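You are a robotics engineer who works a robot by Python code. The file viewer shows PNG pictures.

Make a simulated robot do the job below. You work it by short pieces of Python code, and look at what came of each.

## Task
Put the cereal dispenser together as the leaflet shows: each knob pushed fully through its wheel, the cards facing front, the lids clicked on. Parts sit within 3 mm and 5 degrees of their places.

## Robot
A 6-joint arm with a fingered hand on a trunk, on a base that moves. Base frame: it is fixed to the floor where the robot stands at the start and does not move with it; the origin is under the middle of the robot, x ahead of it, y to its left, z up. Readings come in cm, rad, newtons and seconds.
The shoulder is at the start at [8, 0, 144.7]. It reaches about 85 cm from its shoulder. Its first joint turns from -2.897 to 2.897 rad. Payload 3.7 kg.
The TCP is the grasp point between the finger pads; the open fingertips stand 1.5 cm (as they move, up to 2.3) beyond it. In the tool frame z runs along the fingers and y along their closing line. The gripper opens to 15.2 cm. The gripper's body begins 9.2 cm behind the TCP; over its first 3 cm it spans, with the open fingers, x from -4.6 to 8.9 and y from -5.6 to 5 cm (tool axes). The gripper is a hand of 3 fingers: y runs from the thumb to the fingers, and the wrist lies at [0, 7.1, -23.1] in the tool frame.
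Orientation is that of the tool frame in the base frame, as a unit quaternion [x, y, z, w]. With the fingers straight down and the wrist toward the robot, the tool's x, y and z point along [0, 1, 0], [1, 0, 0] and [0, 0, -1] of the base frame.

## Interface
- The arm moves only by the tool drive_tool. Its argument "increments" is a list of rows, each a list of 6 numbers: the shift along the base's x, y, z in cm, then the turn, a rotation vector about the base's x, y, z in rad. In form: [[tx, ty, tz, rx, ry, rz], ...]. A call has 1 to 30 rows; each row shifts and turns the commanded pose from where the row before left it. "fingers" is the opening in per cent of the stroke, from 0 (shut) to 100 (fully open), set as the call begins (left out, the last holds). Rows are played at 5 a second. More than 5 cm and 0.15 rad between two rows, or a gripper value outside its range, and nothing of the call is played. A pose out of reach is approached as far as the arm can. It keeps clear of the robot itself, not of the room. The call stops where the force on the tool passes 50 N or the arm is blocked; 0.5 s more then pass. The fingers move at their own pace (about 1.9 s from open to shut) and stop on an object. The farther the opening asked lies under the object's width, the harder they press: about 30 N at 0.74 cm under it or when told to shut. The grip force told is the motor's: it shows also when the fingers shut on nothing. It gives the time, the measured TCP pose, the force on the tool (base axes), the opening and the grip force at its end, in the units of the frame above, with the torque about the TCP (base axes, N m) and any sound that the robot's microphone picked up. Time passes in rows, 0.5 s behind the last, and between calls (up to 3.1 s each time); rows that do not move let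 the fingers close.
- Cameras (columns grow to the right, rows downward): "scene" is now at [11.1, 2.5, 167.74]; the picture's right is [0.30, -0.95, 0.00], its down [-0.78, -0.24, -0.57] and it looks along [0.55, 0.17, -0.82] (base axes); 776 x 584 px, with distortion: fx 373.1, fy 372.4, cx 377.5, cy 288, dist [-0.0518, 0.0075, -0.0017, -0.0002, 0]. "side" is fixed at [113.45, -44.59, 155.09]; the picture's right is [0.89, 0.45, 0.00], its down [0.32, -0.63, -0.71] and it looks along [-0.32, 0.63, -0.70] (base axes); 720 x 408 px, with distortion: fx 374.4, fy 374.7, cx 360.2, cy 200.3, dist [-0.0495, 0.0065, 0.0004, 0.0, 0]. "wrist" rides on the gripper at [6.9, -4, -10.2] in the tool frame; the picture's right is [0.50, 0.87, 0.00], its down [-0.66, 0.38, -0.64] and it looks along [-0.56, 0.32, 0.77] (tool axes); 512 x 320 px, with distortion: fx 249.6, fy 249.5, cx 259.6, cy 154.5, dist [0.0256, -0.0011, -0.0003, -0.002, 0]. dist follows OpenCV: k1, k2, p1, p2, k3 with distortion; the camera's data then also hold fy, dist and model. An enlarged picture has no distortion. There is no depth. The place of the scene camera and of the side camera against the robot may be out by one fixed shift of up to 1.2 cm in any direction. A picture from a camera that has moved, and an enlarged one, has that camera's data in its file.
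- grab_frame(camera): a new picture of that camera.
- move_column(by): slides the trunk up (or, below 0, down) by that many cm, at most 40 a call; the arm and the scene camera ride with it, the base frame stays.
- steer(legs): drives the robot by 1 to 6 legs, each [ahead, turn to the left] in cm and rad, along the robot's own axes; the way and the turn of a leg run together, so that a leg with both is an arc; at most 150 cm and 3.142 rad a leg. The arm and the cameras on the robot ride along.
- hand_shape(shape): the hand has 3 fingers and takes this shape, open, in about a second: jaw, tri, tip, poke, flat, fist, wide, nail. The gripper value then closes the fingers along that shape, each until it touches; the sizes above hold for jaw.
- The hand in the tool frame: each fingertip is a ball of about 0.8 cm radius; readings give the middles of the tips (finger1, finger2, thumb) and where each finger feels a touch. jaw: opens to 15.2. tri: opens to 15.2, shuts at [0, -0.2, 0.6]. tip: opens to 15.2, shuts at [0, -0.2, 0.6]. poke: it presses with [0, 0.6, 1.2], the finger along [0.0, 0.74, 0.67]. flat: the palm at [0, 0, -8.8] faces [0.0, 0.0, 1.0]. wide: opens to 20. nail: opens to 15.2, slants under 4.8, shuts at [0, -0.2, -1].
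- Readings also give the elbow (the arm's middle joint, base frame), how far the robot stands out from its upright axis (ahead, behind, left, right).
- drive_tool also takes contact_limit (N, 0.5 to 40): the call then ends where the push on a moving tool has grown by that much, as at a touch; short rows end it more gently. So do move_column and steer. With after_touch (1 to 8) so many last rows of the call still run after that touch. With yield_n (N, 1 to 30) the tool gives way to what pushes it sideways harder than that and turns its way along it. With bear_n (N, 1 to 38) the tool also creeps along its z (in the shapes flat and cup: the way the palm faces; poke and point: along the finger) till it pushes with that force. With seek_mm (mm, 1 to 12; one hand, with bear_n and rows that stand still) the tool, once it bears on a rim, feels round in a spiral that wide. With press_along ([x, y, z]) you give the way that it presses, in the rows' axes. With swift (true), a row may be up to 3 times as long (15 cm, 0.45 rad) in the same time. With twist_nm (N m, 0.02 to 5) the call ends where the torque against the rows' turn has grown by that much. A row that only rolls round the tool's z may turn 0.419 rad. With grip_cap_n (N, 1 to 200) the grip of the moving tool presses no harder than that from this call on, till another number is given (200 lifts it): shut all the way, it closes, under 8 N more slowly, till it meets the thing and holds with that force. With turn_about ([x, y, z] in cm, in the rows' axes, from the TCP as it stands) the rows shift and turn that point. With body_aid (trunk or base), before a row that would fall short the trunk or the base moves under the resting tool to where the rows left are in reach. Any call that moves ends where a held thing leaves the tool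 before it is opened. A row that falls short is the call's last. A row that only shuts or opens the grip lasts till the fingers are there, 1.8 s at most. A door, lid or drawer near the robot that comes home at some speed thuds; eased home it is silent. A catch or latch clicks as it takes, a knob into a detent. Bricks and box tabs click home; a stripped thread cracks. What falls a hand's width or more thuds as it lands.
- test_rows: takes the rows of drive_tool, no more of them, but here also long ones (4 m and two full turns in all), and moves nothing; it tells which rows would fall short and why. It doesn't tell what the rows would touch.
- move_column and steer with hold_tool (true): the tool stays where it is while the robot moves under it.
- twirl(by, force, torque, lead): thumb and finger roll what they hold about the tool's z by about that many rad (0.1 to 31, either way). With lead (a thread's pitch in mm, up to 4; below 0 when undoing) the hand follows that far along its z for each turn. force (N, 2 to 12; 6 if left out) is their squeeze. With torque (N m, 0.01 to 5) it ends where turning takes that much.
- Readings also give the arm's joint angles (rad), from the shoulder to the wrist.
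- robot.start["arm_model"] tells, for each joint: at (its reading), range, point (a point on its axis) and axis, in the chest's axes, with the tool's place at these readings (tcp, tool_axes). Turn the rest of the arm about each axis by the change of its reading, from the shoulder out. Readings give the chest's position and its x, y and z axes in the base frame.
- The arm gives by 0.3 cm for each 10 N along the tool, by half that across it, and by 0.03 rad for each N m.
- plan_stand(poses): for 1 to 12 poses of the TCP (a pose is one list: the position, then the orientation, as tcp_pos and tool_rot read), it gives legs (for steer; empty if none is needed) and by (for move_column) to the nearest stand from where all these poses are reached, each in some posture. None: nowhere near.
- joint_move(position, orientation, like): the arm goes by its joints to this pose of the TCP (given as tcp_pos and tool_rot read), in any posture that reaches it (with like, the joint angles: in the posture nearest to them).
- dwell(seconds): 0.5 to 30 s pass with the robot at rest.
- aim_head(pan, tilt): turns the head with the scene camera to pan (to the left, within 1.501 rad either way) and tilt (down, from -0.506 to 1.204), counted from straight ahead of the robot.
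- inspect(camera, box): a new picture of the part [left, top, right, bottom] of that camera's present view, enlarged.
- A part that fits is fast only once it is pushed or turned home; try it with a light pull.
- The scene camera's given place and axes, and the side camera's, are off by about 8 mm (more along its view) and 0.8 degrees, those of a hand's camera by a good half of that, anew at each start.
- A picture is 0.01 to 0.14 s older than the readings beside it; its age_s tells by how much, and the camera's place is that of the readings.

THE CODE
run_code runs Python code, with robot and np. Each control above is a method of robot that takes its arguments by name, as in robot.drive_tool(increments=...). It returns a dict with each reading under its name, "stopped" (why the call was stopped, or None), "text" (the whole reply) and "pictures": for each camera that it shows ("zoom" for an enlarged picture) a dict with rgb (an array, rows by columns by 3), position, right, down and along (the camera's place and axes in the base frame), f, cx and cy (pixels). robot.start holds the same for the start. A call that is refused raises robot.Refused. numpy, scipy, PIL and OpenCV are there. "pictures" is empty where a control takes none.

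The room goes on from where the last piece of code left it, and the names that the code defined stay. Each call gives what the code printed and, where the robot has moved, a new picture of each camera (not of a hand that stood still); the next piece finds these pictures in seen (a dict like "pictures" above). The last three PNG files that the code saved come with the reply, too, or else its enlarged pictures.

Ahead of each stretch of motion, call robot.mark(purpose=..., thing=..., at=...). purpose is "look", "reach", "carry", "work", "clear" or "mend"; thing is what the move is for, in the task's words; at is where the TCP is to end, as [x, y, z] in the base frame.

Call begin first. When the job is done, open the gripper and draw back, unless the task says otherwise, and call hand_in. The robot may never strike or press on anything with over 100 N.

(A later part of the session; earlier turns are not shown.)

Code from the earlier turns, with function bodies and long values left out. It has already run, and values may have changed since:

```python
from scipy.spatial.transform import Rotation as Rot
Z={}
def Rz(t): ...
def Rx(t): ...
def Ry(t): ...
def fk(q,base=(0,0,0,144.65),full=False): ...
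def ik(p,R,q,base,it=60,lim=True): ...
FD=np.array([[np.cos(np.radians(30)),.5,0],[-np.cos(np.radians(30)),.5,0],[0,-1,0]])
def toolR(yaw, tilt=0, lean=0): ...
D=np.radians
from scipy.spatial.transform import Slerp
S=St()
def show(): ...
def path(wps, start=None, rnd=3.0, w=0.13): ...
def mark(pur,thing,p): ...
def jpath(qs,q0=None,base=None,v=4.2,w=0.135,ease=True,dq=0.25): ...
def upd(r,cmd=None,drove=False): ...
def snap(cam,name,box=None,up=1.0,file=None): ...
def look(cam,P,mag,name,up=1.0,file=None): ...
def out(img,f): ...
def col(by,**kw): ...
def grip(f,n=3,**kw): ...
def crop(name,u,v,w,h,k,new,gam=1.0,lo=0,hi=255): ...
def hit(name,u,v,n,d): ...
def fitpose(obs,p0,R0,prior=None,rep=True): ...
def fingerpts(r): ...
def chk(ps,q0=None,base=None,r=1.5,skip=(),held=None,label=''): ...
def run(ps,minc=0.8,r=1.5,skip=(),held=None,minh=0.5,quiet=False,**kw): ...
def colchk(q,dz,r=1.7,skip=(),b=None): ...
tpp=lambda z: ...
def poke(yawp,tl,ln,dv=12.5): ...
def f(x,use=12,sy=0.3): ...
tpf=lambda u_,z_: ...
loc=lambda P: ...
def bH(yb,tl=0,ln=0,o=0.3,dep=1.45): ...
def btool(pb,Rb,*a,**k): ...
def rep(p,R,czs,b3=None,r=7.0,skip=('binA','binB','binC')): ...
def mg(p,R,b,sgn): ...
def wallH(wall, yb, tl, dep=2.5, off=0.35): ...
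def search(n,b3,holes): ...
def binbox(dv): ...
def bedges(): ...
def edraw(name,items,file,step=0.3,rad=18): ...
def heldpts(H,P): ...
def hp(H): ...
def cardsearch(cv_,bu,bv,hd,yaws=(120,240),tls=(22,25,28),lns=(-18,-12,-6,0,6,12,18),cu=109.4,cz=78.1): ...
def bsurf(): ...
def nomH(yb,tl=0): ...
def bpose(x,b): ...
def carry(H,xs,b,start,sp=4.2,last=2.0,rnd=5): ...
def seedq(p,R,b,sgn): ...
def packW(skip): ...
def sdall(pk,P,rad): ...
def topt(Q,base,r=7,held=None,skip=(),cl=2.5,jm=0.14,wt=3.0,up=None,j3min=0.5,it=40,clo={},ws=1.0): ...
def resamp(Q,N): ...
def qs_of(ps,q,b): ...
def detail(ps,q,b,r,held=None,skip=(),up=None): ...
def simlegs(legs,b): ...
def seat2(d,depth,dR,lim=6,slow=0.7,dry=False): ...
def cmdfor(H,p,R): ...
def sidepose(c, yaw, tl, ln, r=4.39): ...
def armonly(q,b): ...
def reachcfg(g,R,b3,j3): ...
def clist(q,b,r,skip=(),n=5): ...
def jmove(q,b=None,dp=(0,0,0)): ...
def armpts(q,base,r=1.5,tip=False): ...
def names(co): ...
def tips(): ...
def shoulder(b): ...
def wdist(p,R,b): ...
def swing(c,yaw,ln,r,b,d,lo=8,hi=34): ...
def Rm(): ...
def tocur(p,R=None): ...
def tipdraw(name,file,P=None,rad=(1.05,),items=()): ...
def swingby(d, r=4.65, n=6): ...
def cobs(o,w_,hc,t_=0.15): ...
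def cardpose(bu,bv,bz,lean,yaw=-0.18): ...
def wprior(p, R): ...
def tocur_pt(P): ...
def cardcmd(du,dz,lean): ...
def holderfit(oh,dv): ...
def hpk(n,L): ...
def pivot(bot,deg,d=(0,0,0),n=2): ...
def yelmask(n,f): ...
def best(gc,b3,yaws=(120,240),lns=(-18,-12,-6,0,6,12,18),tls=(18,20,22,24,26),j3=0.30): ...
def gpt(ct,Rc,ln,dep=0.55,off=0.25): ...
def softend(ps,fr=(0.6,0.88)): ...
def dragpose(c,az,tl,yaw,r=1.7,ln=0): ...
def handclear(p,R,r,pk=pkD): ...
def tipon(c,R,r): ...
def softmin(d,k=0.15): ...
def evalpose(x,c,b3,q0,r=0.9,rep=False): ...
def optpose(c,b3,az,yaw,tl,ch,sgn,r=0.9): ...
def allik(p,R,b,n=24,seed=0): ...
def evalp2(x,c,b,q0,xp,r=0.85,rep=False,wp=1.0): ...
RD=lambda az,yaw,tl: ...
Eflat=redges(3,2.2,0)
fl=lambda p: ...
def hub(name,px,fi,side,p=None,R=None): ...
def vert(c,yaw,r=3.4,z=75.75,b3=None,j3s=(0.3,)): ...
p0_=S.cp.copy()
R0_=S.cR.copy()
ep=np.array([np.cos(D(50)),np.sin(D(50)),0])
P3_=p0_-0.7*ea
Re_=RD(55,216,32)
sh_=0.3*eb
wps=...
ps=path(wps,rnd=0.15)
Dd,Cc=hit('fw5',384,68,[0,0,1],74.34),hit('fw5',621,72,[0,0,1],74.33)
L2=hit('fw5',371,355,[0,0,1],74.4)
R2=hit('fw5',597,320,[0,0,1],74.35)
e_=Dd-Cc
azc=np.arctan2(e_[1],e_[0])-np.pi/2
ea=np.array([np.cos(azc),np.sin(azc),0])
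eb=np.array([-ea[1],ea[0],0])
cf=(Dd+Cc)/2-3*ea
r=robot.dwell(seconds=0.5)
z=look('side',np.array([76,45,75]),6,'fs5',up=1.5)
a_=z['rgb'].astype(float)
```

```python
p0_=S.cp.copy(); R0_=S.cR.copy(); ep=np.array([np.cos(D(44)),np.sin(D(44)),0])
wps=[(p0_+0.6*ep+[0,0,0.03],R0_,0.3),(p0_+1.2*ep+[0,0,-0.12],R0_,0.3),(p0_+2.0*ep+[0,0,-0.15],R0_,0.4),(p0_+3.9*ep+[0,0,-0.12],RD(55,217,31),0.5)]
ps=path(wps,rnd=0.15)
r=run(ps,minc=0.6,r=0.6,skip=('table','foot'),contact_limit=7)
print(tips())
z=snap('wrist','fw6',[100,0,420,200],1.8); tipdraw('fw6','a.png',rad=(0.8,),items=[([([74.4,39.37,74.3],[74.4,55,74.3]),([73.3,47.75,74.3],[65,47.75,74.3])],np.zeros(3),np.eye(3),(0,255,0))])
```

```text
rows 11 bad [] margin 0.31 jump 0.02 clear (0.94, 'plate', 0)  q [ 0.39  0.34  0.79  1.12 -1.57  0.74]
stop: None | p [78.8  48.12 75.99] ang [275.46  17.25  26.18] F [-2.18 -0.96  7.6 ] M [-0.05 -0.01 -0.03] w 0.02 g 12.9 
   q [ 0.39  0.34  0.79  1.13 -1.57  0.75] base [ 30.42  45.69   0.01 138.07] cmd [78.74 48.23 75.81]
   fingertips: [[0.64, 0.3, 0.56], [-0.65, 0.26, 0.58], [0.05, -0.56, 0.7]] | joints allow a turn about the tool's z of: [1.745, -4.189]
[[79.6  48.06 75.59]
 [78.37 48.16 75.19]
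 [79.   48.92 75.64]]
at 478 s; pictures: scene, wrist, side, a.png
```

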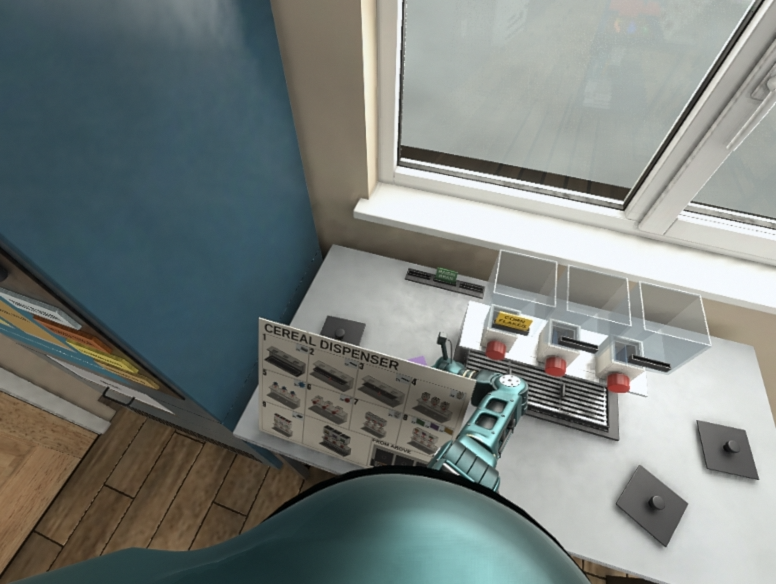

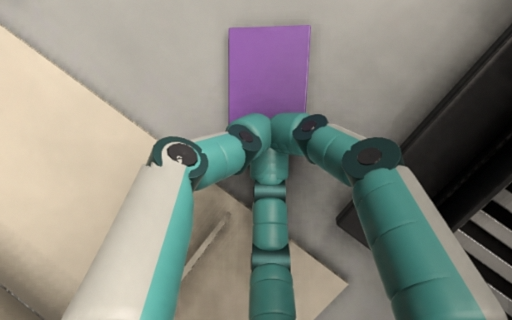

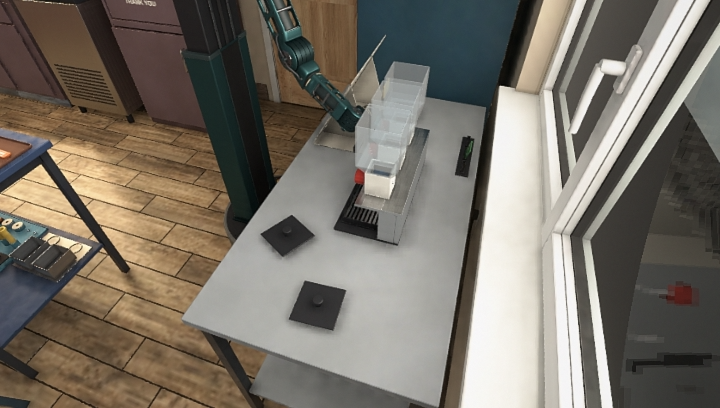

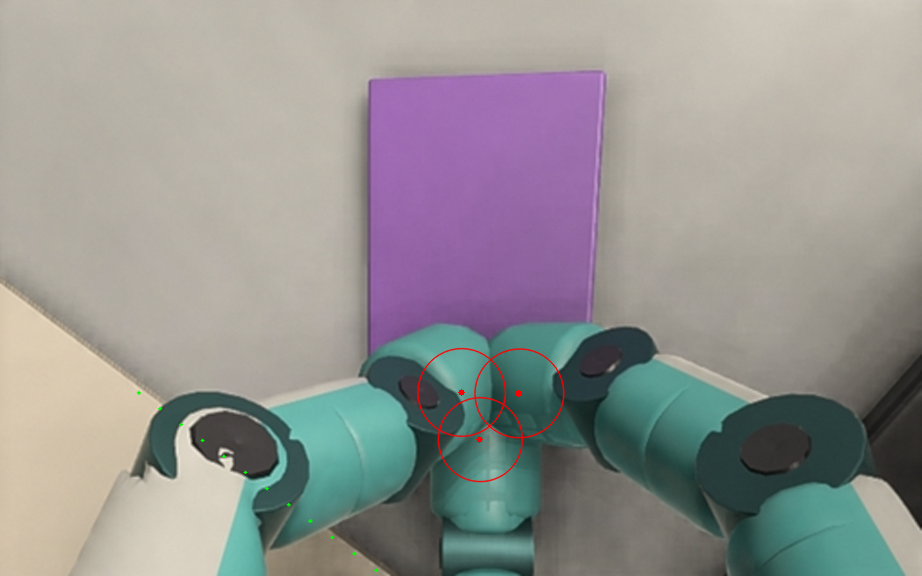

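```python
Dd,Cc=hit('fw6',369,79,[0,0,1],74.33),hit('fw6',606,70,[0,0,1],74.33); L2=hit('fw6',369,355,[0,0,1],74.33); R2=hit('fw6',592,320,[0,0,1],74.33)
e_=(Dd-L2)+(Cc-R2); azc=np.arctan2(e_[1],e_[0]); ea=np.array([np.cos(azc),np.sin(azc),0]); eb=np.array([-ea[1],ea[0],0]); cf=(Dd+Cc)/2-3*ea; print(np.degrees(azc),cf,np.linalg.norm(Dd-Cc),'tip local',(S.p+S.R@(FD[1]*.55+[0,0,.55])-cf)@ea)
yawN=np.degrees(azc)-60+360
print(vert(cf+0.3*ea,yawN))
RN=toolR(D(yawN),0,0); pN=np.r_[(cf+0.3*ea)[:2],75.75]; (qN,bN),=reachcfg(pN,RN,S.base[:3],0.33); print(qN,bN)
bH=S.base[:3]+(147.5,)
print('col up',colchk(S.q,147.5-S.base[3],r=0.6,skip=('table','foot')))
for t in np.linspace(0,9.4,6): print(round(t,1),clist(S.q,S.base[:3]+(S.base[3]+t,),0.6,skip=('table','foot'),n=2))
print('down',[ (round(t,1),clist(qN,bN[:3]+(bN[3]+t,),3.4,skip=('table','foot'),n=1)) for t in np.linspace(0,147.5-bN[3],7)])
print('open at top',clist(qN,bH,8.4))
Qo=topt(resamp([S.q,qN],12),bH,r=0.8,cl=2.5,j3min=0.3)
detail([fk(q,bH) for q in Qo],S.q,bH,0.8)
```

```text
33.195386192197816 [81.32 50.42 74.33] 4.446519710352119 tip local -3.5851411416812686
[([('BL', 2.0), ('leaf', 2.2)], np.float64(133.9), array([-0.03,  0.82,  0.31,  0.32, -1.75,  0.46]))]
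[-0.03  0.81  0.33  0.32 -1.77  0.46] (np.float64(30.417551428359193), np.float64(45.6867264490424), np.float64(0.006304591628546075), np.float64(133.84826251494485))
col up (-0.12, 'leaf', np.float64(9.4))
0.0 [('leaf', 1.3), ('gus1', 2.2)]
1.9 [('leaf', 1.6), ('gus1', 2.6)]
3.8 [('leaf', 1.9), ('shelf', 2.2)]
5.6 [('shelf', 1.6), ('leaf', 1.7)]
7.5 [('leaf', 0.8), ('shelf', 1.5)]
9.4 [('leaf', -0.1), ('shelf', 2.3)]
down [(np.float64(0.0), [('leaf', 1.9)]), (np.float64(2.3), [('BL', 2.0)]), (np.float64(4.6), [('BL', 2.0)]), (np.float64(6.8), [('shelf', 1.6)]), (np.float64(9.1), [('BL', 2.0)]), (np.float64(11.4), [('BL', 2.0)]), (np.float64(13.7), [('BL', 2.7)])]
open at top [('shelf', 1.4), ('BL', 2.7), ('leafback', 3.5), ('P1', 3.7), ('Kl', 3.8)]
[78.8 48.1 85.3] yaw 276 tilt 31 m 0.44 j3 0.79  (-0.12, 'leaf') 
[79.4 49.1 85.6] yaw 284 tilt 26 m 0.43 j3 0.91  (0.58, 'leaf') 
[79.9 50.  85.9] yaw 291 tilt 23 m 0.42 j3 1.02  (1.34, 'leaf') 
[80.3 50.8 86.3] yaw 297 tilt 21 m 0.41 j3 1.10  (1.61, 'leaf') 
[80.7 51.4 86.7] yaw 303 tilt 20 m 0.40 j3 1.15  (1.74, 'leaf') 
[81.2 51.8 87. ] yaw 308 tilt 19 m 0.37 j3 1.15  (2.12, 'leaf') 
[81.5 52.  87.1] yaw 314 tilt 17 m 0.33 j3 1.10  (2.53, 'BL') 
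[81.8 52.  87.2] yaw 319 tilt 14 m 0.29 j3 1.00  (2.58, 'BL') 
[82.  51.8 87.4] yaw 323 tilt 11 m 0.25 j3 0.87  (2.8, 'BL') 
[82.1 51.5 87.8] yaw 327 tilt 7 m 0.23 j3 0.71  (2.93, 'BL') 
[81.9 51.1 88.5] yaw 330 tilt 3 m 0.23 j3 0.52  (2.84, 'BL') 
[81.6 50.6 89.4] yaw 333 tilt 0 m 0.24 j3 0.33  (2.72, 'BL')
at 478 s; pictures: none, as the robot has not moved
```

```python
bM=S.base[:3]+(142.0,)
pA=np.array([81.3,54.0,86.0]); qA,ok=ik(pA,RN,qN+[0,-.2,.5,0,-.1,.1],bM); print(qA,ok,clist(qA,bM,8.4,skip=('table','foot')))
qs0,ok=ik(S.p+[0,0,142.0-S.base[3]],S.R,S.q,bM)
Qo=topt(resamp([qs0,qA],10),bM,r=0.8,cl=2.8,j3min=0.6)
psA=jpath(list(Qo[1:]),q0=qs0,base=bM,v=2.0,w=0.11,dq=0.15)
detail(psA,qs0,bM,0.8,skip=('table','foot'))
print(fk(qN,bM)[0],clist(qN,bM,3.7,skip=('table','foot')))
```

```text
[-0.1   0.7   0.65  0.38 -1.94  0.6 ] True [('shelf', 2.3), ('leafback', 3.2), ('BL', 5.4), ('leaf', 6.4), ('P1', 6.9)]
[79.  48.2 80.8] yaw 279 tilt 31 m 0.40 j3 0.86  (1.62, 'shelf') 
[79.3 48.4 82.5] yaw 284 tilt 30 m 0.33 j3 0.98  (1.41, 'leaf') 
[79.8 48.4 84.1] yaw 288 tilt 28 m 0.28 j3 1.10  (1.31, 'leaf') 
[80.7 48.3 85.6] yaw 291 tilt 26 m 0.26 j3 1.22  (1.65, 'leaf') 
[81.7 48.6 87.2] yaw 293 tilt 25 m 0.25 j3 1.33  (2.26, 'leaf') 
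[82.4 49.  89. ] yaw 296 tilt 26 m 0.23 j3 1.43  (2.43, 'leaf') 
[83.  49.6 90.7] yaw 298 tilt 27 m 0.21 j3 1.52  (2.74, 'leaf') 
[83.2 51.1 91.7] yaw 302 tilt 29 m 0.19 j3 1.57  (2.94, 'leaf') 
[83.2 53.  91.6] yaw 306 tilt 29 m 0.19 j3 1.56  (2.88, 'leaf') 
[83.4 54.7 90.9] yaw 310 tilt 28 m 0.19 j3 1.50  (3.04, 'leaf') 
[83.6 56.  89.6] yaw 315 tilt 26 m 0.19 j3 1.38  (2.85, 'BL') 
[83.8 56.6 88.2] yaw 319 tilt 22 m 0.18 j3 1.24  (2.86, 'BL') 
[83.8 56.5 87.1] yaw 322 tilt 18 m 0.16 j3 1.10  (3.38, 'BL') 
[83.5 56.  86.2] yaw 325 tilt 13 m 0.15 j3 0.96  (4.02, 'BL') 
[82.8 55.3 85.8] yaw 328 tilt 8 m 0.12 j3 0.82  (4.63, 'BL') 
[81.8 54.5 85.8] yaw 332 tilt 3 m 0.09 j3 0.70  (5.17, 'BL') 
[81.3 54.  86. ] yaw 333 tilt 0 m 0.07 j3 0.65  (5.42, 'BL') 
[81.57 50.58 83.9 ] [('shelf', 1.8), ('BL', 2.0), ('leafback', 5.8), ('cy', 5.9), ('P1', 6.0)]
at 478 s; pictures: none, as the robot has not moved
```

```python
pA=np.array([82.0,54.2,85.6]); RA=toolR(D(yawN),0,0); RA=Rx(D(5))@Ry(D(-3))@RA; qA,ok=ik(pA,RA,qA,bM); print(qA,ok,clist(qA,bM,8.4,skip=('table','foot')))
Qo=topt(resamp([qs0,qA],10),bM,r=0.8,cl=2.0,j3min=0.6)
psA=jpath(list(Qo[1:]),q0=qs0,base=bM,v=2.0,w=0.11,dq=0.15)
chk(psA,q0=qs0,base=bM,r=0.8,skip=('table','foot'))
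if chk.c>=1.1 and clist(qA,bM,8.4,skip=('table','foot'))[0][1]>1.5:
    mark('mend','OAT RINGS card',pN)
    col(142.0-S.base[3]); S.cp=S.p.copy()
    r=run(psA,minc=1.0,r=0.8,skip=('table','foot'))
    if not r['stopped']:
        r=robot.hand_shape(shape='nail'); upd(r,(S.cp,S.cR)); show()
        snap('wrist','nw1',None,2,'a.png')
```

```text
[-0.06  0.67  0.7   0.43 -1.92  0.53] True [('shelf', 2.5), ('BL', 3.6), ('leafback', 3.9), ('leaf', 6.6), ('P1', 7.1)]
 rows 14 bad [] margin 0.09 jump 0.15 clear (1.48, 'leaf', 2)  q [-0.06  0.67  0.7   0.43 -1.92  0.53]
stop: None | p [78.73 48.16 79.48] ang [275.33  17.06  26.  ] F [ 0.38 -0.16  0.6 ] M [ 0.01 -0.01 -0.04] w 0.02 g 22.4 
   q [ 0.39  0.35  0.77  1.12 -1.56  0.74] base [ 30.42  45.69   0.01 141.95] cmd [78.74 48.23 79.74]
   fingertips: [[0.64, 0.3, 0.56], [-0.65, 0.26, 0.58], [0.02, -0.66, 0.61]]
 rows 14 bad [] margin 0.09 jump 0.15 clear (1.48, 'leaf', 2)  q [-0.06  0.67  0.7   0.43 -1.92  0.53]
stop: None | p [81.92 54.17 85.56] ang [332.63   2.8    4.88] F [-0.08  0.11  0.2 ] M [ 0.02 -0.01  0.  ] w 0.02 g 29.6 
   q [-0.06  0.67  0.7   0.44 -1.92  0.54] base [ 30.42  45.69   0.01 141.94] cmd [82.  54.2 85.6]
   fingertips: [[0.55, 0.31, 0.58], [-0.46, 0.26, 0.51], [0.02, -0.66, 0.61]] | joints allow a turn about the tool's z of: [2.269, -3.665]
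stop: None | p [81.88 54.18 85.52] ang [332.57   2.88   4.96] F [-0.39 -0.54  0.6 ] M [-0.01  0.   -0.02] w 14.25 g 0.1 
   q [-0.06  0.66  0.7   0.44 -1.92  0.55] base [ 30.42  45.69   0.01 141.94] cmd [82.  54.2 85.6]
   fingertips: [[6.94, 4.03, 0.78], [-6.81, 3.88, 0.91], [-0.06, -7.9, 0.92]]
at 483 s; pictures: scene, wrist, side, a.png
```

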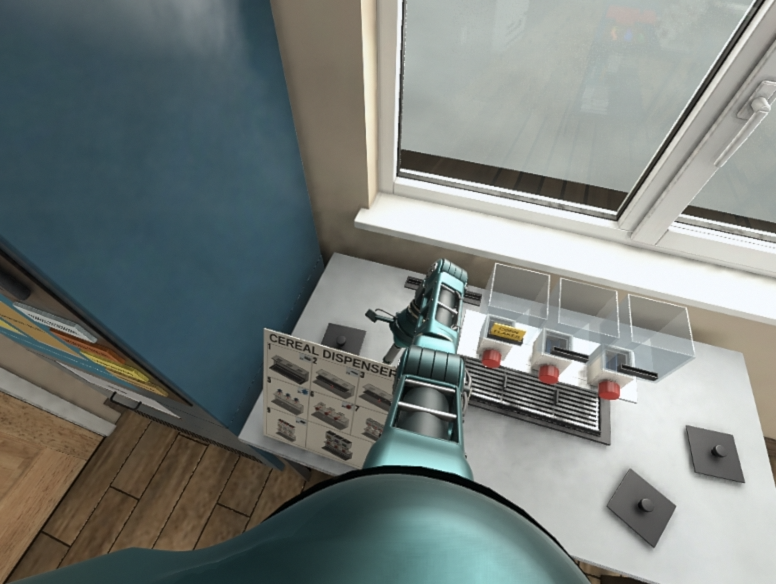

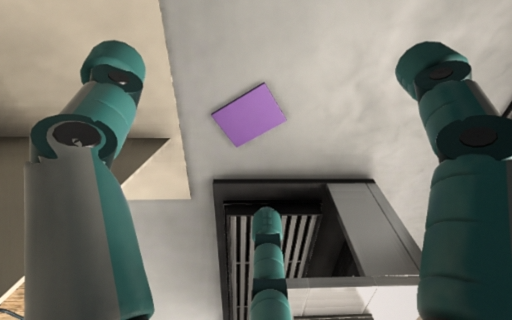

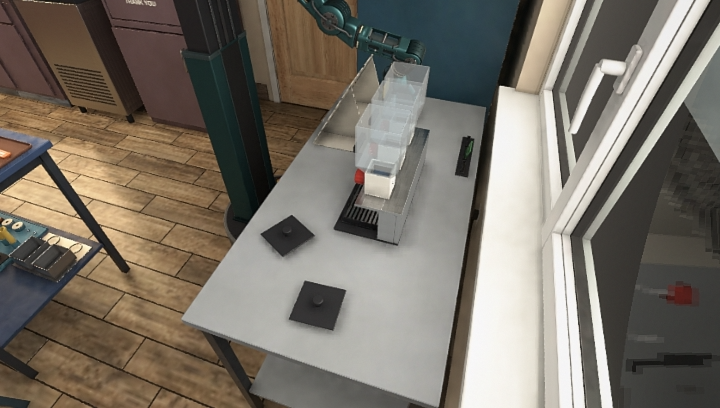

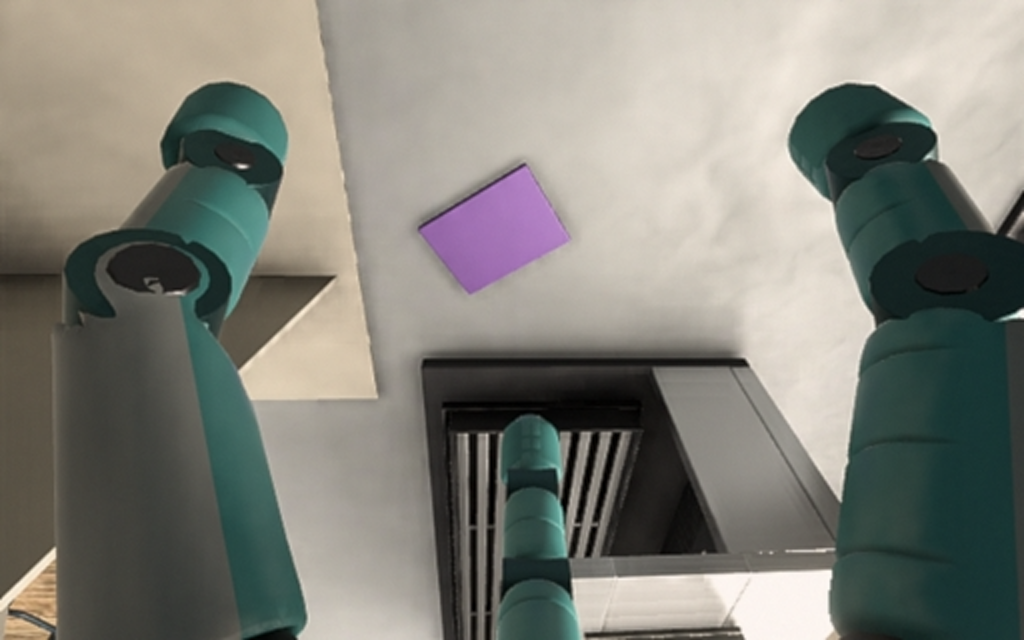

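```python
out(crop('nw1',495,230,200,160,5,'nw1c'),'a.png')
of=[('nw1',418.5,230,(-3,2.2,0)),('nw1',526,165.5,(3,2.2,0)),('nw1',570.5,238,(3,-2.2,0)),('nw1',470,294,(-3,-2.2,0))]
pf,Rf=fitpose(of,cf,Rz(azc),prior=[1,1,.08,.003,.003,.2])
cf=pf; azc=np.arctan2(Rf[1,0],Rf[0,0]); ea=np.array([np.cos(azc),np.sin(azc),0]); eb=np.array([-ea[1],ea[0],0])
yawN=np.degrees(azc)+300; RN=toolR(D(yawN),0,0); pN=np.r_[(cf+0.3*ea)[:2],75.75]; (qN,bN),=reachcfg(pN,RN,S.base[:3],0.36); print(yawN,pN,qN,bN,clist(qN,bN,3.7,skip=('table','foot')))
pT=fk(qN,S.base)[0]
ps=path([(0.35*S.cp+0.65*pT+[0,0,0.5],Slerp([0,1],Rot.from_matrix([S.cR,RN]))(0.7).as_matrix(),0.4)])
print(len(ps)); r=run(ps,minc=0.5,r=6.5,skip=('table','foot'),fingers=36)
if not r['stopped']:
    jmove(qN); print(wdist(S.p,S.R,S.base))
    snap('wrist','nw2',[100,20,420,220],1.8); tipdraw('nw2','b.png',rad=(0.8,),items=[(Eflat,cf,Rz(azc),(255,255,0))])
```

```text
fit [81.15 50.4  74.28] rpy [ 0.01 -0.01 33.55] res [1.2 1.8 1.6 1.2]
333.54595840026553 [81.4  50.57 75.75] [-0.03  0.79  0.36  0.32 -1.78  0.46] (np.float64(30.417464345800532), np.float64(45.68948126683066), np.float64(0.006205978257274591), np.float64(133.97332272565563)) [('leaf', 1.7), ('BL', 2.0), ('plate', 2.1), ('shelf', 3.1), ('tray', 4.5)]
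8
 rows 8 bad [] margin 0.09 jump 0.02 clear (1.74, 'shelf', 7)  q [-0.04  0.71  0.58  0.36 -1.9   0.51]
stop: None | p [81.56 51.85 84.87] ang [332.52   1.08   1.77] F [-0.87  0.24  0.3 ] M [-0.03  0.01  0.02] w 5.6 g 0.1 
   q [-0.04  0.7   0.61  0.37 -1.9   0.52] base [ 30.42  45.69   0.01 141.93] cmd [81.61 51.84 84.87]
   fingertips: [[2.62, 1.5, -0.74], [-2.63, 1.53, -0.69], [-0.02, -3.39, -0.12]] | joints allow a turn about the tool's z of: [2.443, -3.665]
stop: None | p [81.45 50.57 83.58] ang [333.56  -0.01  -0.11] F [-1.17 -0.32  0.4 ] M [ 0.01 -0.02 -0.03] w 5.34 g 0.1 
   q [-0.03  0.82  0.29  0.31 -1.75  0.45] base [ 30.42  45.69   0.01 141.93] cmd [81.4  50.57 83.71]
   fingertips: [[3.19, 1.77, -0.55], [-2.97, 1.83, -0.54], [-0.01, -3.55, -0.51]]
60.703058026590014
at 487 s; pictures: scene, wrist, side, a.png, b.png
```

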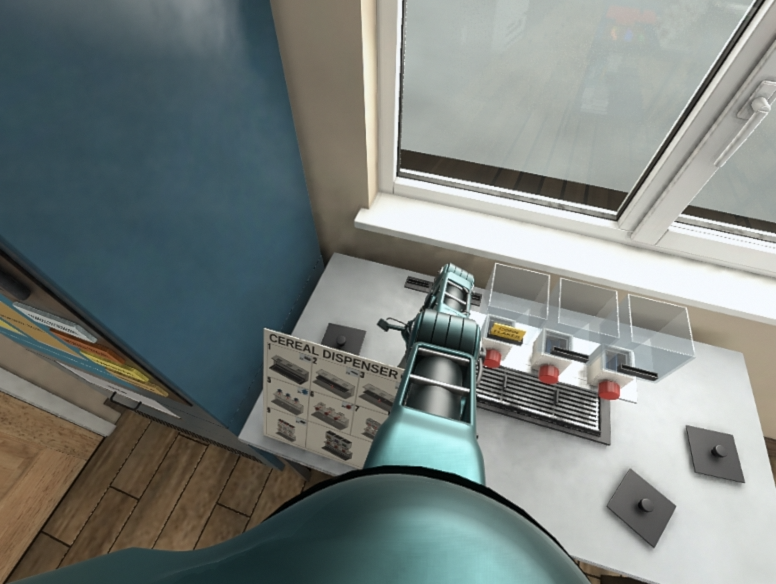

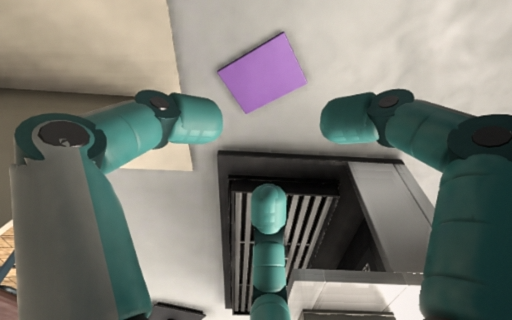

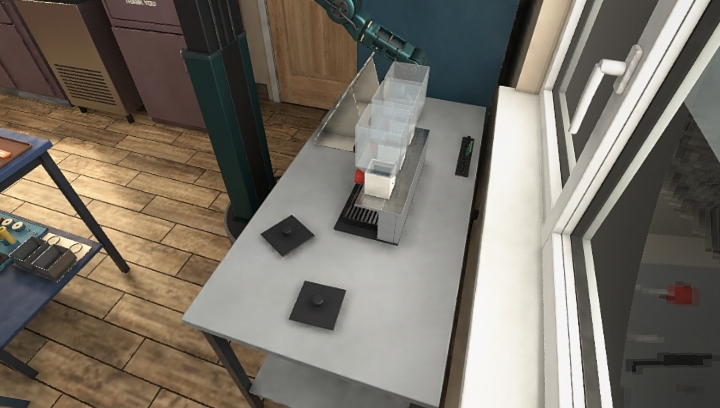

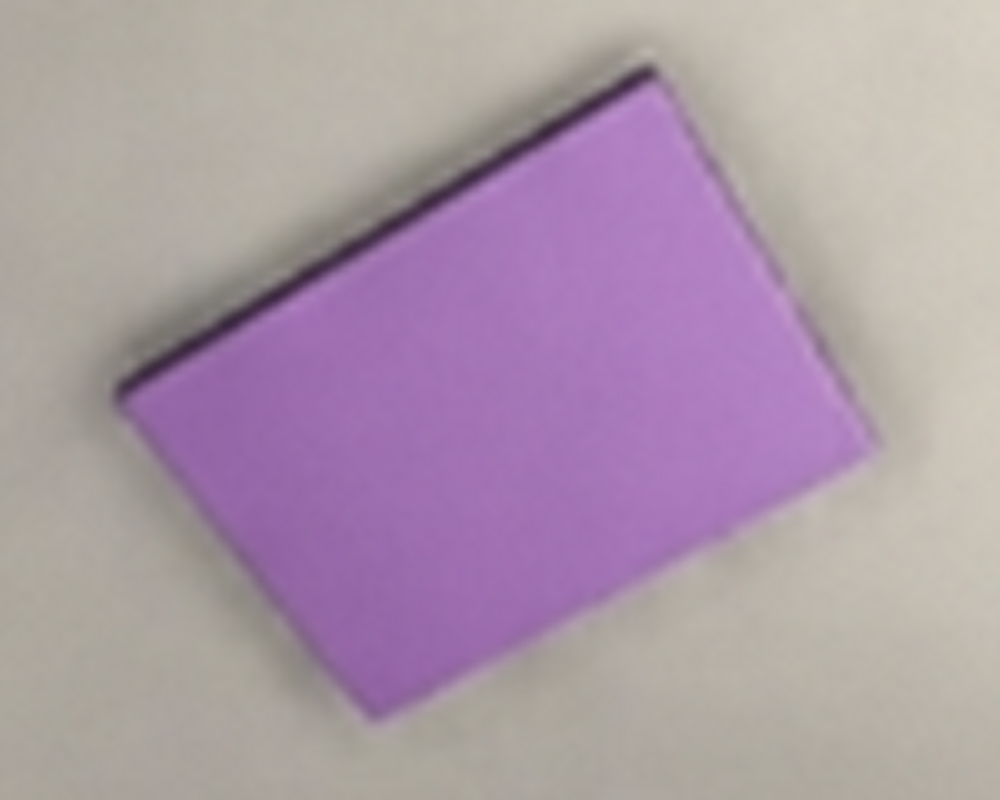

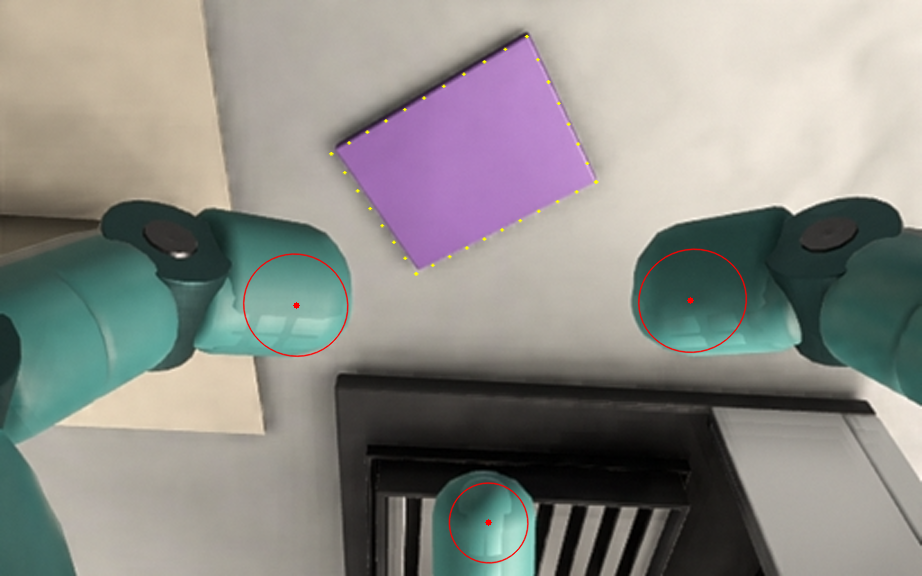

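```python
snap('wrist','nw2f',None,2)
print('dist',hub('nw2',(170,238),2,0.95),hub('nw2',(828,233),0,0.95),'mid',hub('nw2f',(122,266),2,1.15),hub('nw2f',(985,272),0,1.15))
print('shelf corner',hit('nw2f',582,540,[0,0,1],86.95),hit('nw2f',582,540,[0,1,0],42.7),hit('nw2f',838,541,[0,1,0],42.7))
out(Z['nw2f']['rgb'],'a.png')
_fp_jaw=fingerpts
def fingerpts_nail(r): return [(3.4,-9.2),(6.9+0.3*(r-3.55),-4.9),(r+1.95,-1.5),(r+.05,-0.55)]
fingerpts=fingerpts_nail
print([ (round(t,1),clist(S.q,S.base[:3]+(S.base[3]-t,),3.55,skip=('table','foot'),n=2)) for t in np.linspace(0,9,7)])
of=[('nw2',336,150,(-3,2.2,0)),('nw2',529,38,(3,2.2,0)),('nw2',597,181,(3,-2.2,0)),('nw2',419,270,(-3,-2.2,0))]
pf,Rf=fitpose(of,cf,Rz(azc),prior=[1,1,.08,.003,.003,.2]); print(np.round((tips()-pf)@Rf,2))
```

```text
dist [ 5.47 -1.66] [ 5.53 -1.56] mid [ 6.95 -4.92] [ 6.83 -4.96]
shelf corner [83.16 44.68 86.95] [83.55 42.7  86.  ] [92.14 42.7  85.78]
[(np.float64(0.0), [('shelf', 1.3), ('BL', 2.0)]), (np.float64(1.5), [('shelf', 0.8), ('BL', 2.0)]), (np.float64(3.0), [('shelf', 0.9), ('BL', 2.0)]), (np.float64(4.5), [('shelf', 1.6), ('BL', 2.0)]), (np.float64(6.0), [('BL', 2.0), ('shelf', 2.4)]), (np.float64(7.5), [('plate', 1.9), ('BL', 2.0)]), (np.float64(9.0), [('plate', 1.2), ('leaf', 1.2)])]
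fit [81.24 50.38 74.13] rpy [ 0.01 -0.03 33.09] res [1.5 2.2 0.6 1.6]
[[ 3.93  0.14 10.  ]
 [-1.34 -3.04 10.  ]
 [-1.52  3.1   9.96]]
at 487 s; pictures: a.png
```

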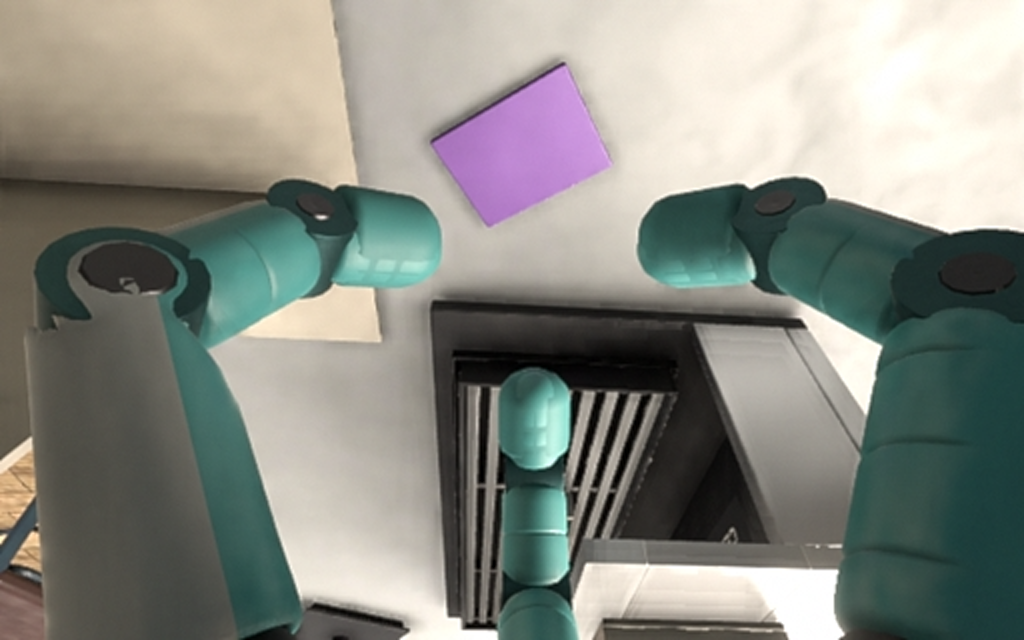

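```python
cf=pf; azc=np.arctan2(Rf[1,0],Rf[0,0])
col(-9.7,contact_limit=3.5)
print(tips(),clist(S.q,S.base,3.55,skip=('table','foot')))
snap('wrist','nw3',[100,20,420,220],1.8); tipdraw('nw3','a.png',rad=(0.8,),items=[(Eflat,cf,Rz(azc),(255,255,0))])
```

```text
stop: the force on the tool changed by as much as was asked; the commanded pose is now the measured one | p [81.44 50.61 74.43] ang [333.51  -0.11  -0.05] F [-0.08 -0.49  1.8 ] M [-0.02  0.    0.01] w 5.35 g 0.1 
   q [-0.03  0.81  0.34  0.32 -1.77  0.46] base [ 30.42  45.69   0.01 132.52] cmd [81.44 50.61 74.43]
   fingertips: [[3.19, 1.77, -0.55], [-3.11, 1.73, -0.49], [-0.01, -3.55, -0.51]] | touch: [[2.69, 1.6, 0.45], [-2.76, 1.67, 0.44], -] | stopped: the force on the tool changed by as much as was asked; the commanded pose is now the measured one
[[84.45 52.68 74.98]
 [81.6  47.06 74.93]
 [78.26 52.19 74.95]] [('leaf', 0.6), ('plate', 1.2), ('BL', 2.1), ('shelf', 3.0), ('tray', 3.3)]
at 493 s; pictures: scene, wrist, side, a.png
```

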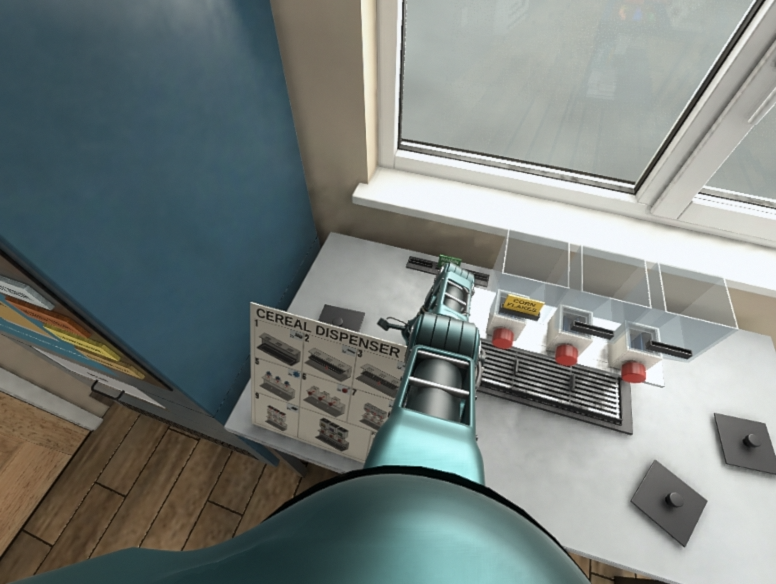

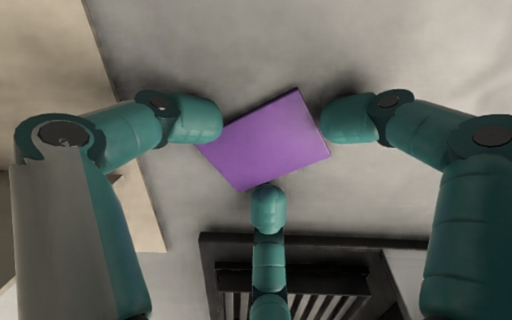

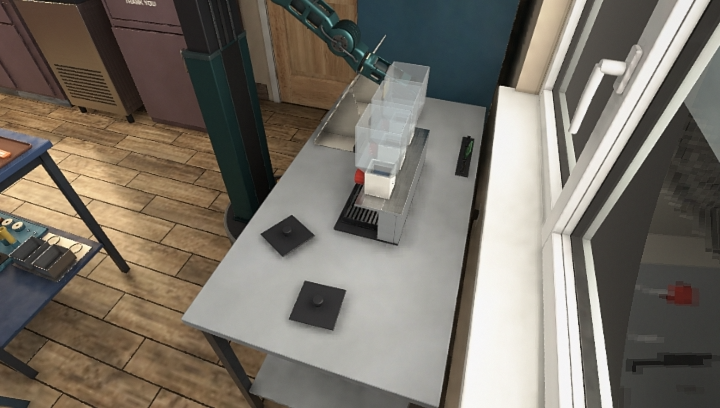

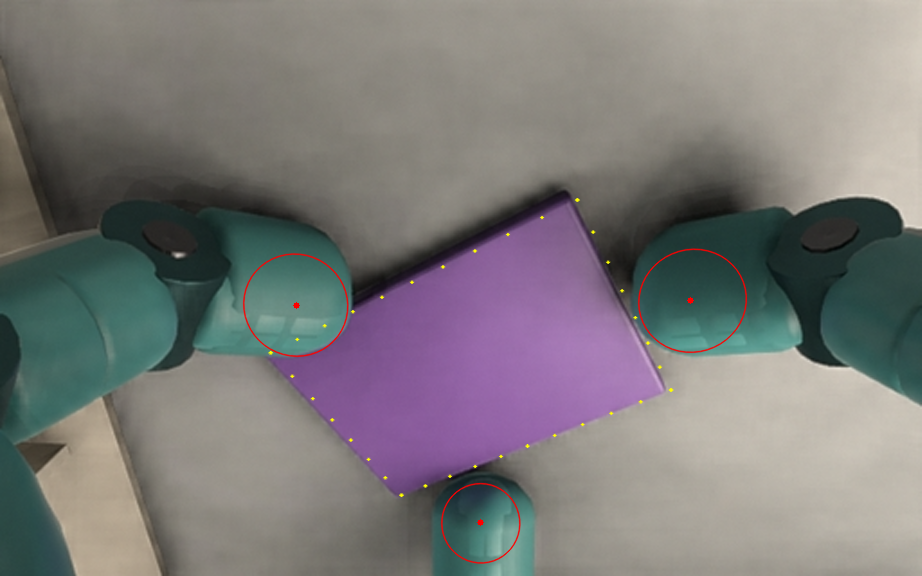

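```python
col(-0.2)
grip(18,8,grip_cap_n=5)
snap('wrist','nw4',[100,20,420,220],1.8); tipdraw('nw4','a.png',rad=(0.8,),items=[(Eflat,cf,Rz(azc),(255,255,0))])
```

```text
stop: None | p [81.53 50.6  74.39] ang [333.51  -0.01  -0.08] F [ 1.09 -0.78  3.8 ] M [-0.    0.04  0.03] w 5.41 g 0.1 
   q [-0.03  0.81  0.35  0.32 -1.78  0.46] base [ 30.42  45.69   0.01 132.29] cmd [81.44 50.61 74.23]
   fingertips: [[3.12, 1.85, -0.58], [-3.11, 1.73, -0.49], [-0.04, -3.57, -0.57]] | touch: [[2.87, 1.62, 0.27], [-2.73, 1.63, 0.44], [0.13, -3.19, 0.46]]
stop: None | p [81.49 50.59 74.22] ang [333.53  -0.11  -0.04] F [-0.3   0.05  0.3 ] M [ 0.02  0.01 -0.01] w 4.82 g 5.4 
   q [-0.03  0.81  0.34  0.32 -1.78  0.46] base [ 30.41  45.69   0.01 132.23] cmd [81.44 50.61 74.23]
   mean force: [0.02, 0.15, 1.8] | fingertips: [[2.69, 1.41, -0.95], [-2.81, 1.51, -0.79], [-0.01, -3.24, -0.71]] | touch: [[2.25, 1.09, -0.09], [-2.77, 0.98, -0.01], [-0.52, -2.95, 0.06]] | joints allow a turn about the tool's z of: [2.443, 0.0]
at 495 s; pictures: scene, wrist, side, a.png
```

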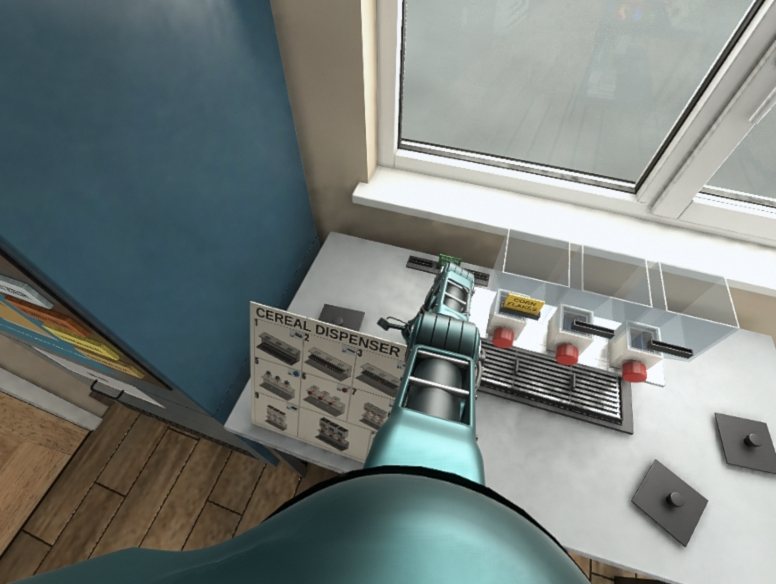

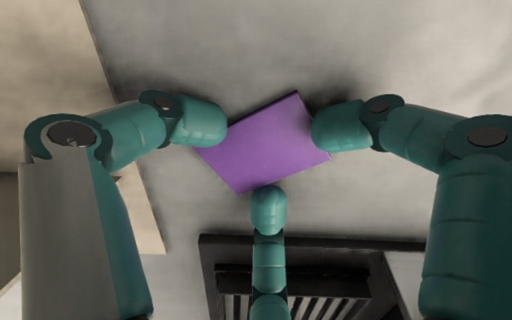

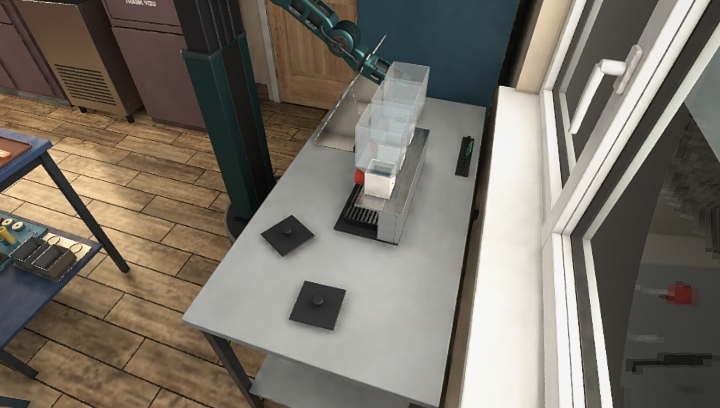

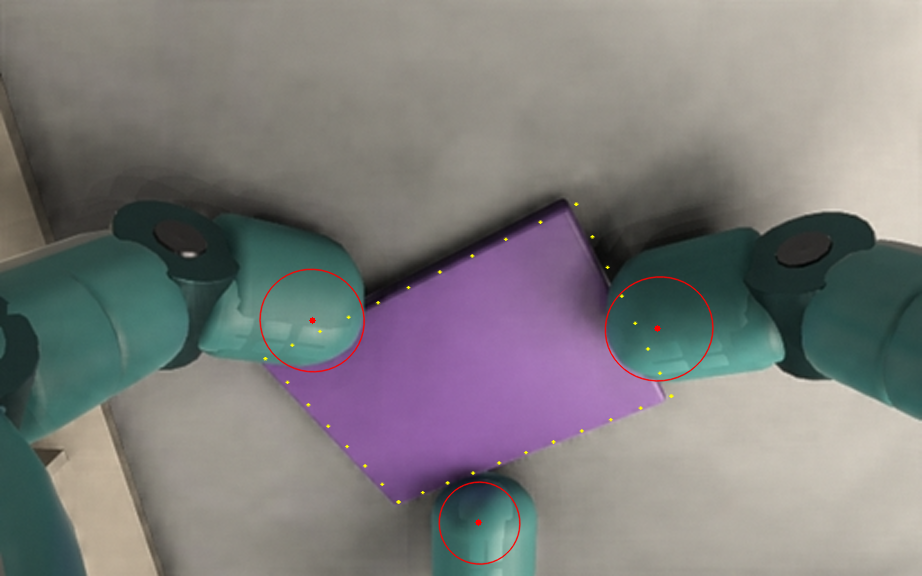

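```python
col(-0.4)
r=robot.dwell(seconds=0.5); upd(r,(S.cp,S.cR)); show()
print(clist(S.q,S.base,3.15,skip=('table','foot')))
snap('wrist','nw5',[100,20,420,220],1.8); tipdraw('nw5','a.png',rad=(0.8,),items=[(Eflat,cf,Rz(azc),(255,255,0))])
z=look('side',np.array([70,47,103]),6,'el4',up=1.5,file='b.png')
```

```text
stop: None | p [81.52 50.6  74.13] ang [333.55  -0.25   0.01] F [-1.58 -0.35  8.8 ] M [0.07 0.12 0.01] w 4.75 g 5.4 
   q [-0.03  0.81  0.34  0.32 -1.78  0.46] base [ 30.41  45.69   0.01 131.92] cmd [81.44 50.61 73.83]
   fingertips: [[2.69, 1.41, -0.95], [-2.81, 1.51, -0.79], [-0.01, -3.24, -0.71]] | touch: [[2.32, 1.19, -0.17], [-2.79, 0.99, 0.06], [-0.2, -2.83, 0.12]]
stop: None | p [81.54 50.56 74.12] ang [333.53  -0.21   0.04] F [-0.51 -0.63  7.9 ] M [0.07 0.09 0.06] w 4.75 g 4.8 
   q [-0.03  0.81  0.34  0.32 -1.78  0.46] base [ 30.41  45.69   0.01 131.93] cmd [81.44 50.61 73.83]
   mean force: [-1.03, -0.2, 7.6] | fingertips: [[2.69, 1.41, -0.95], [-2.81, 1.51, -0.79], [-0.01, -3.24, -0.71]] | touch: [[2.32, 1.23, -0.23], [-2.68, 1.03, 0.0], [-0.29, -2.92, 0.14]]
[('leaf', 0.2), ('plate', 1.4), ('BL', 2.0), ('shelf', 3.0), ('tray', 3.1)]
at 497 s; pictures: scene, wrist, side, a.png, b.png
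```

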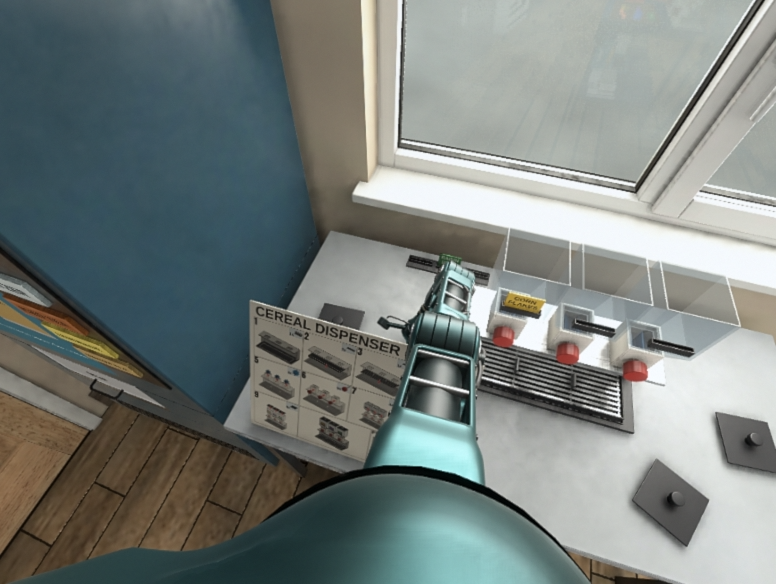

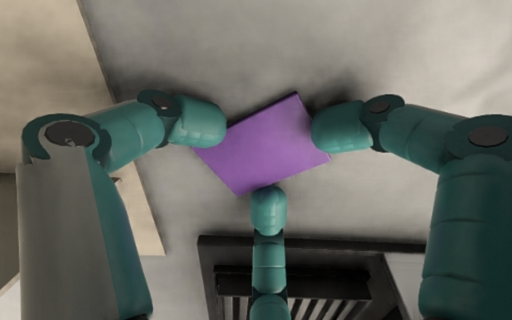

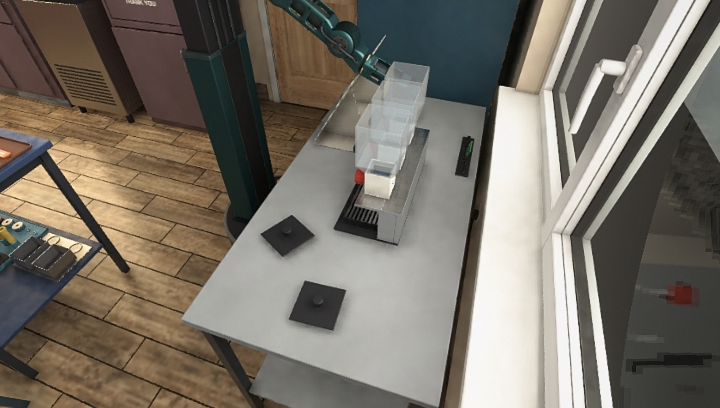

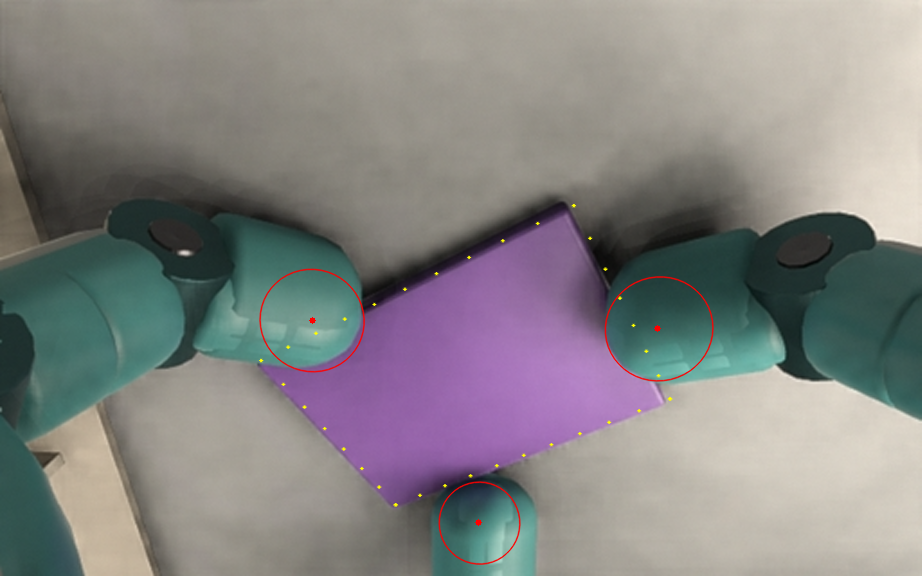

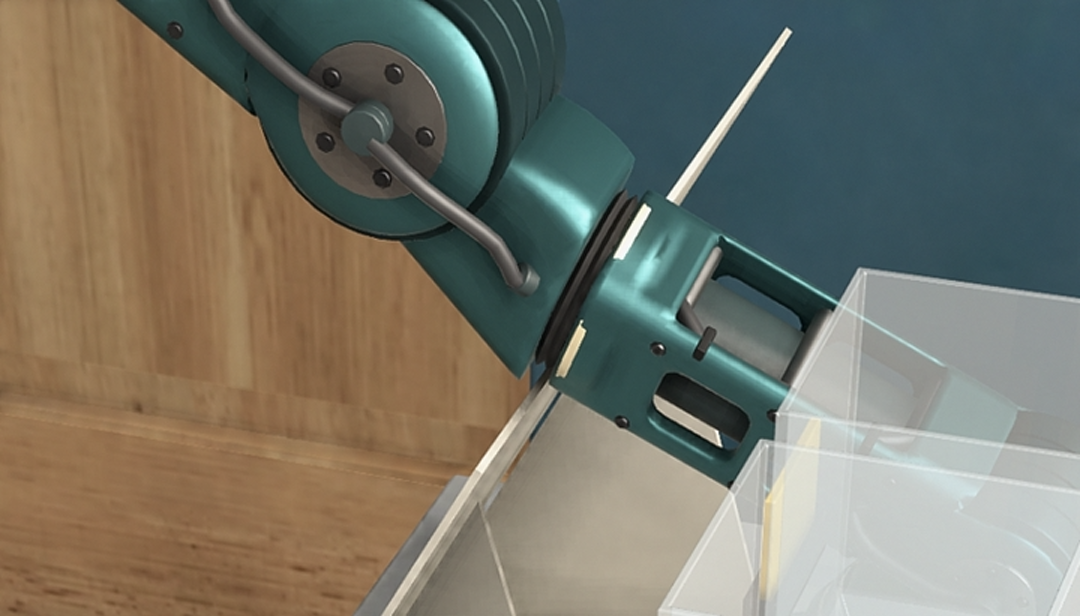

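```python
col(1.6)
snap('wrist','nw6',[100,20,420,220],1.8); tipdraw('nw6','a.png',rad=(0.8,),items=[(Eflat,cf,Rz(azc),(255,255,0))])
```

```text
stop: None | p [81.41 50.5  75.31] ang [333.51  -0.15  -0.02] F [-0.39  0.06 -0.5 ] M [0.03 0.01 0.01] w 4.85 g 4.6 
   q [-0.03  0.81  0.34  0.32 -1.77  0.46] base [ 30.41  45.69   0.01 133.44] cmd [81.44 50.61 75.43]
   fingertips: [[2.69, 1.41, -0.95], [-2.81, 1.51, -0.79], [-0.01, -3.24, -0.71]] | touch: [[2.53, 0.81, -0.05], [-2.69, 1.02, 0.03], [-0.47, -2.92, 0.19]]
at 498 s; pictures: scene, wrist, side, a.png
```

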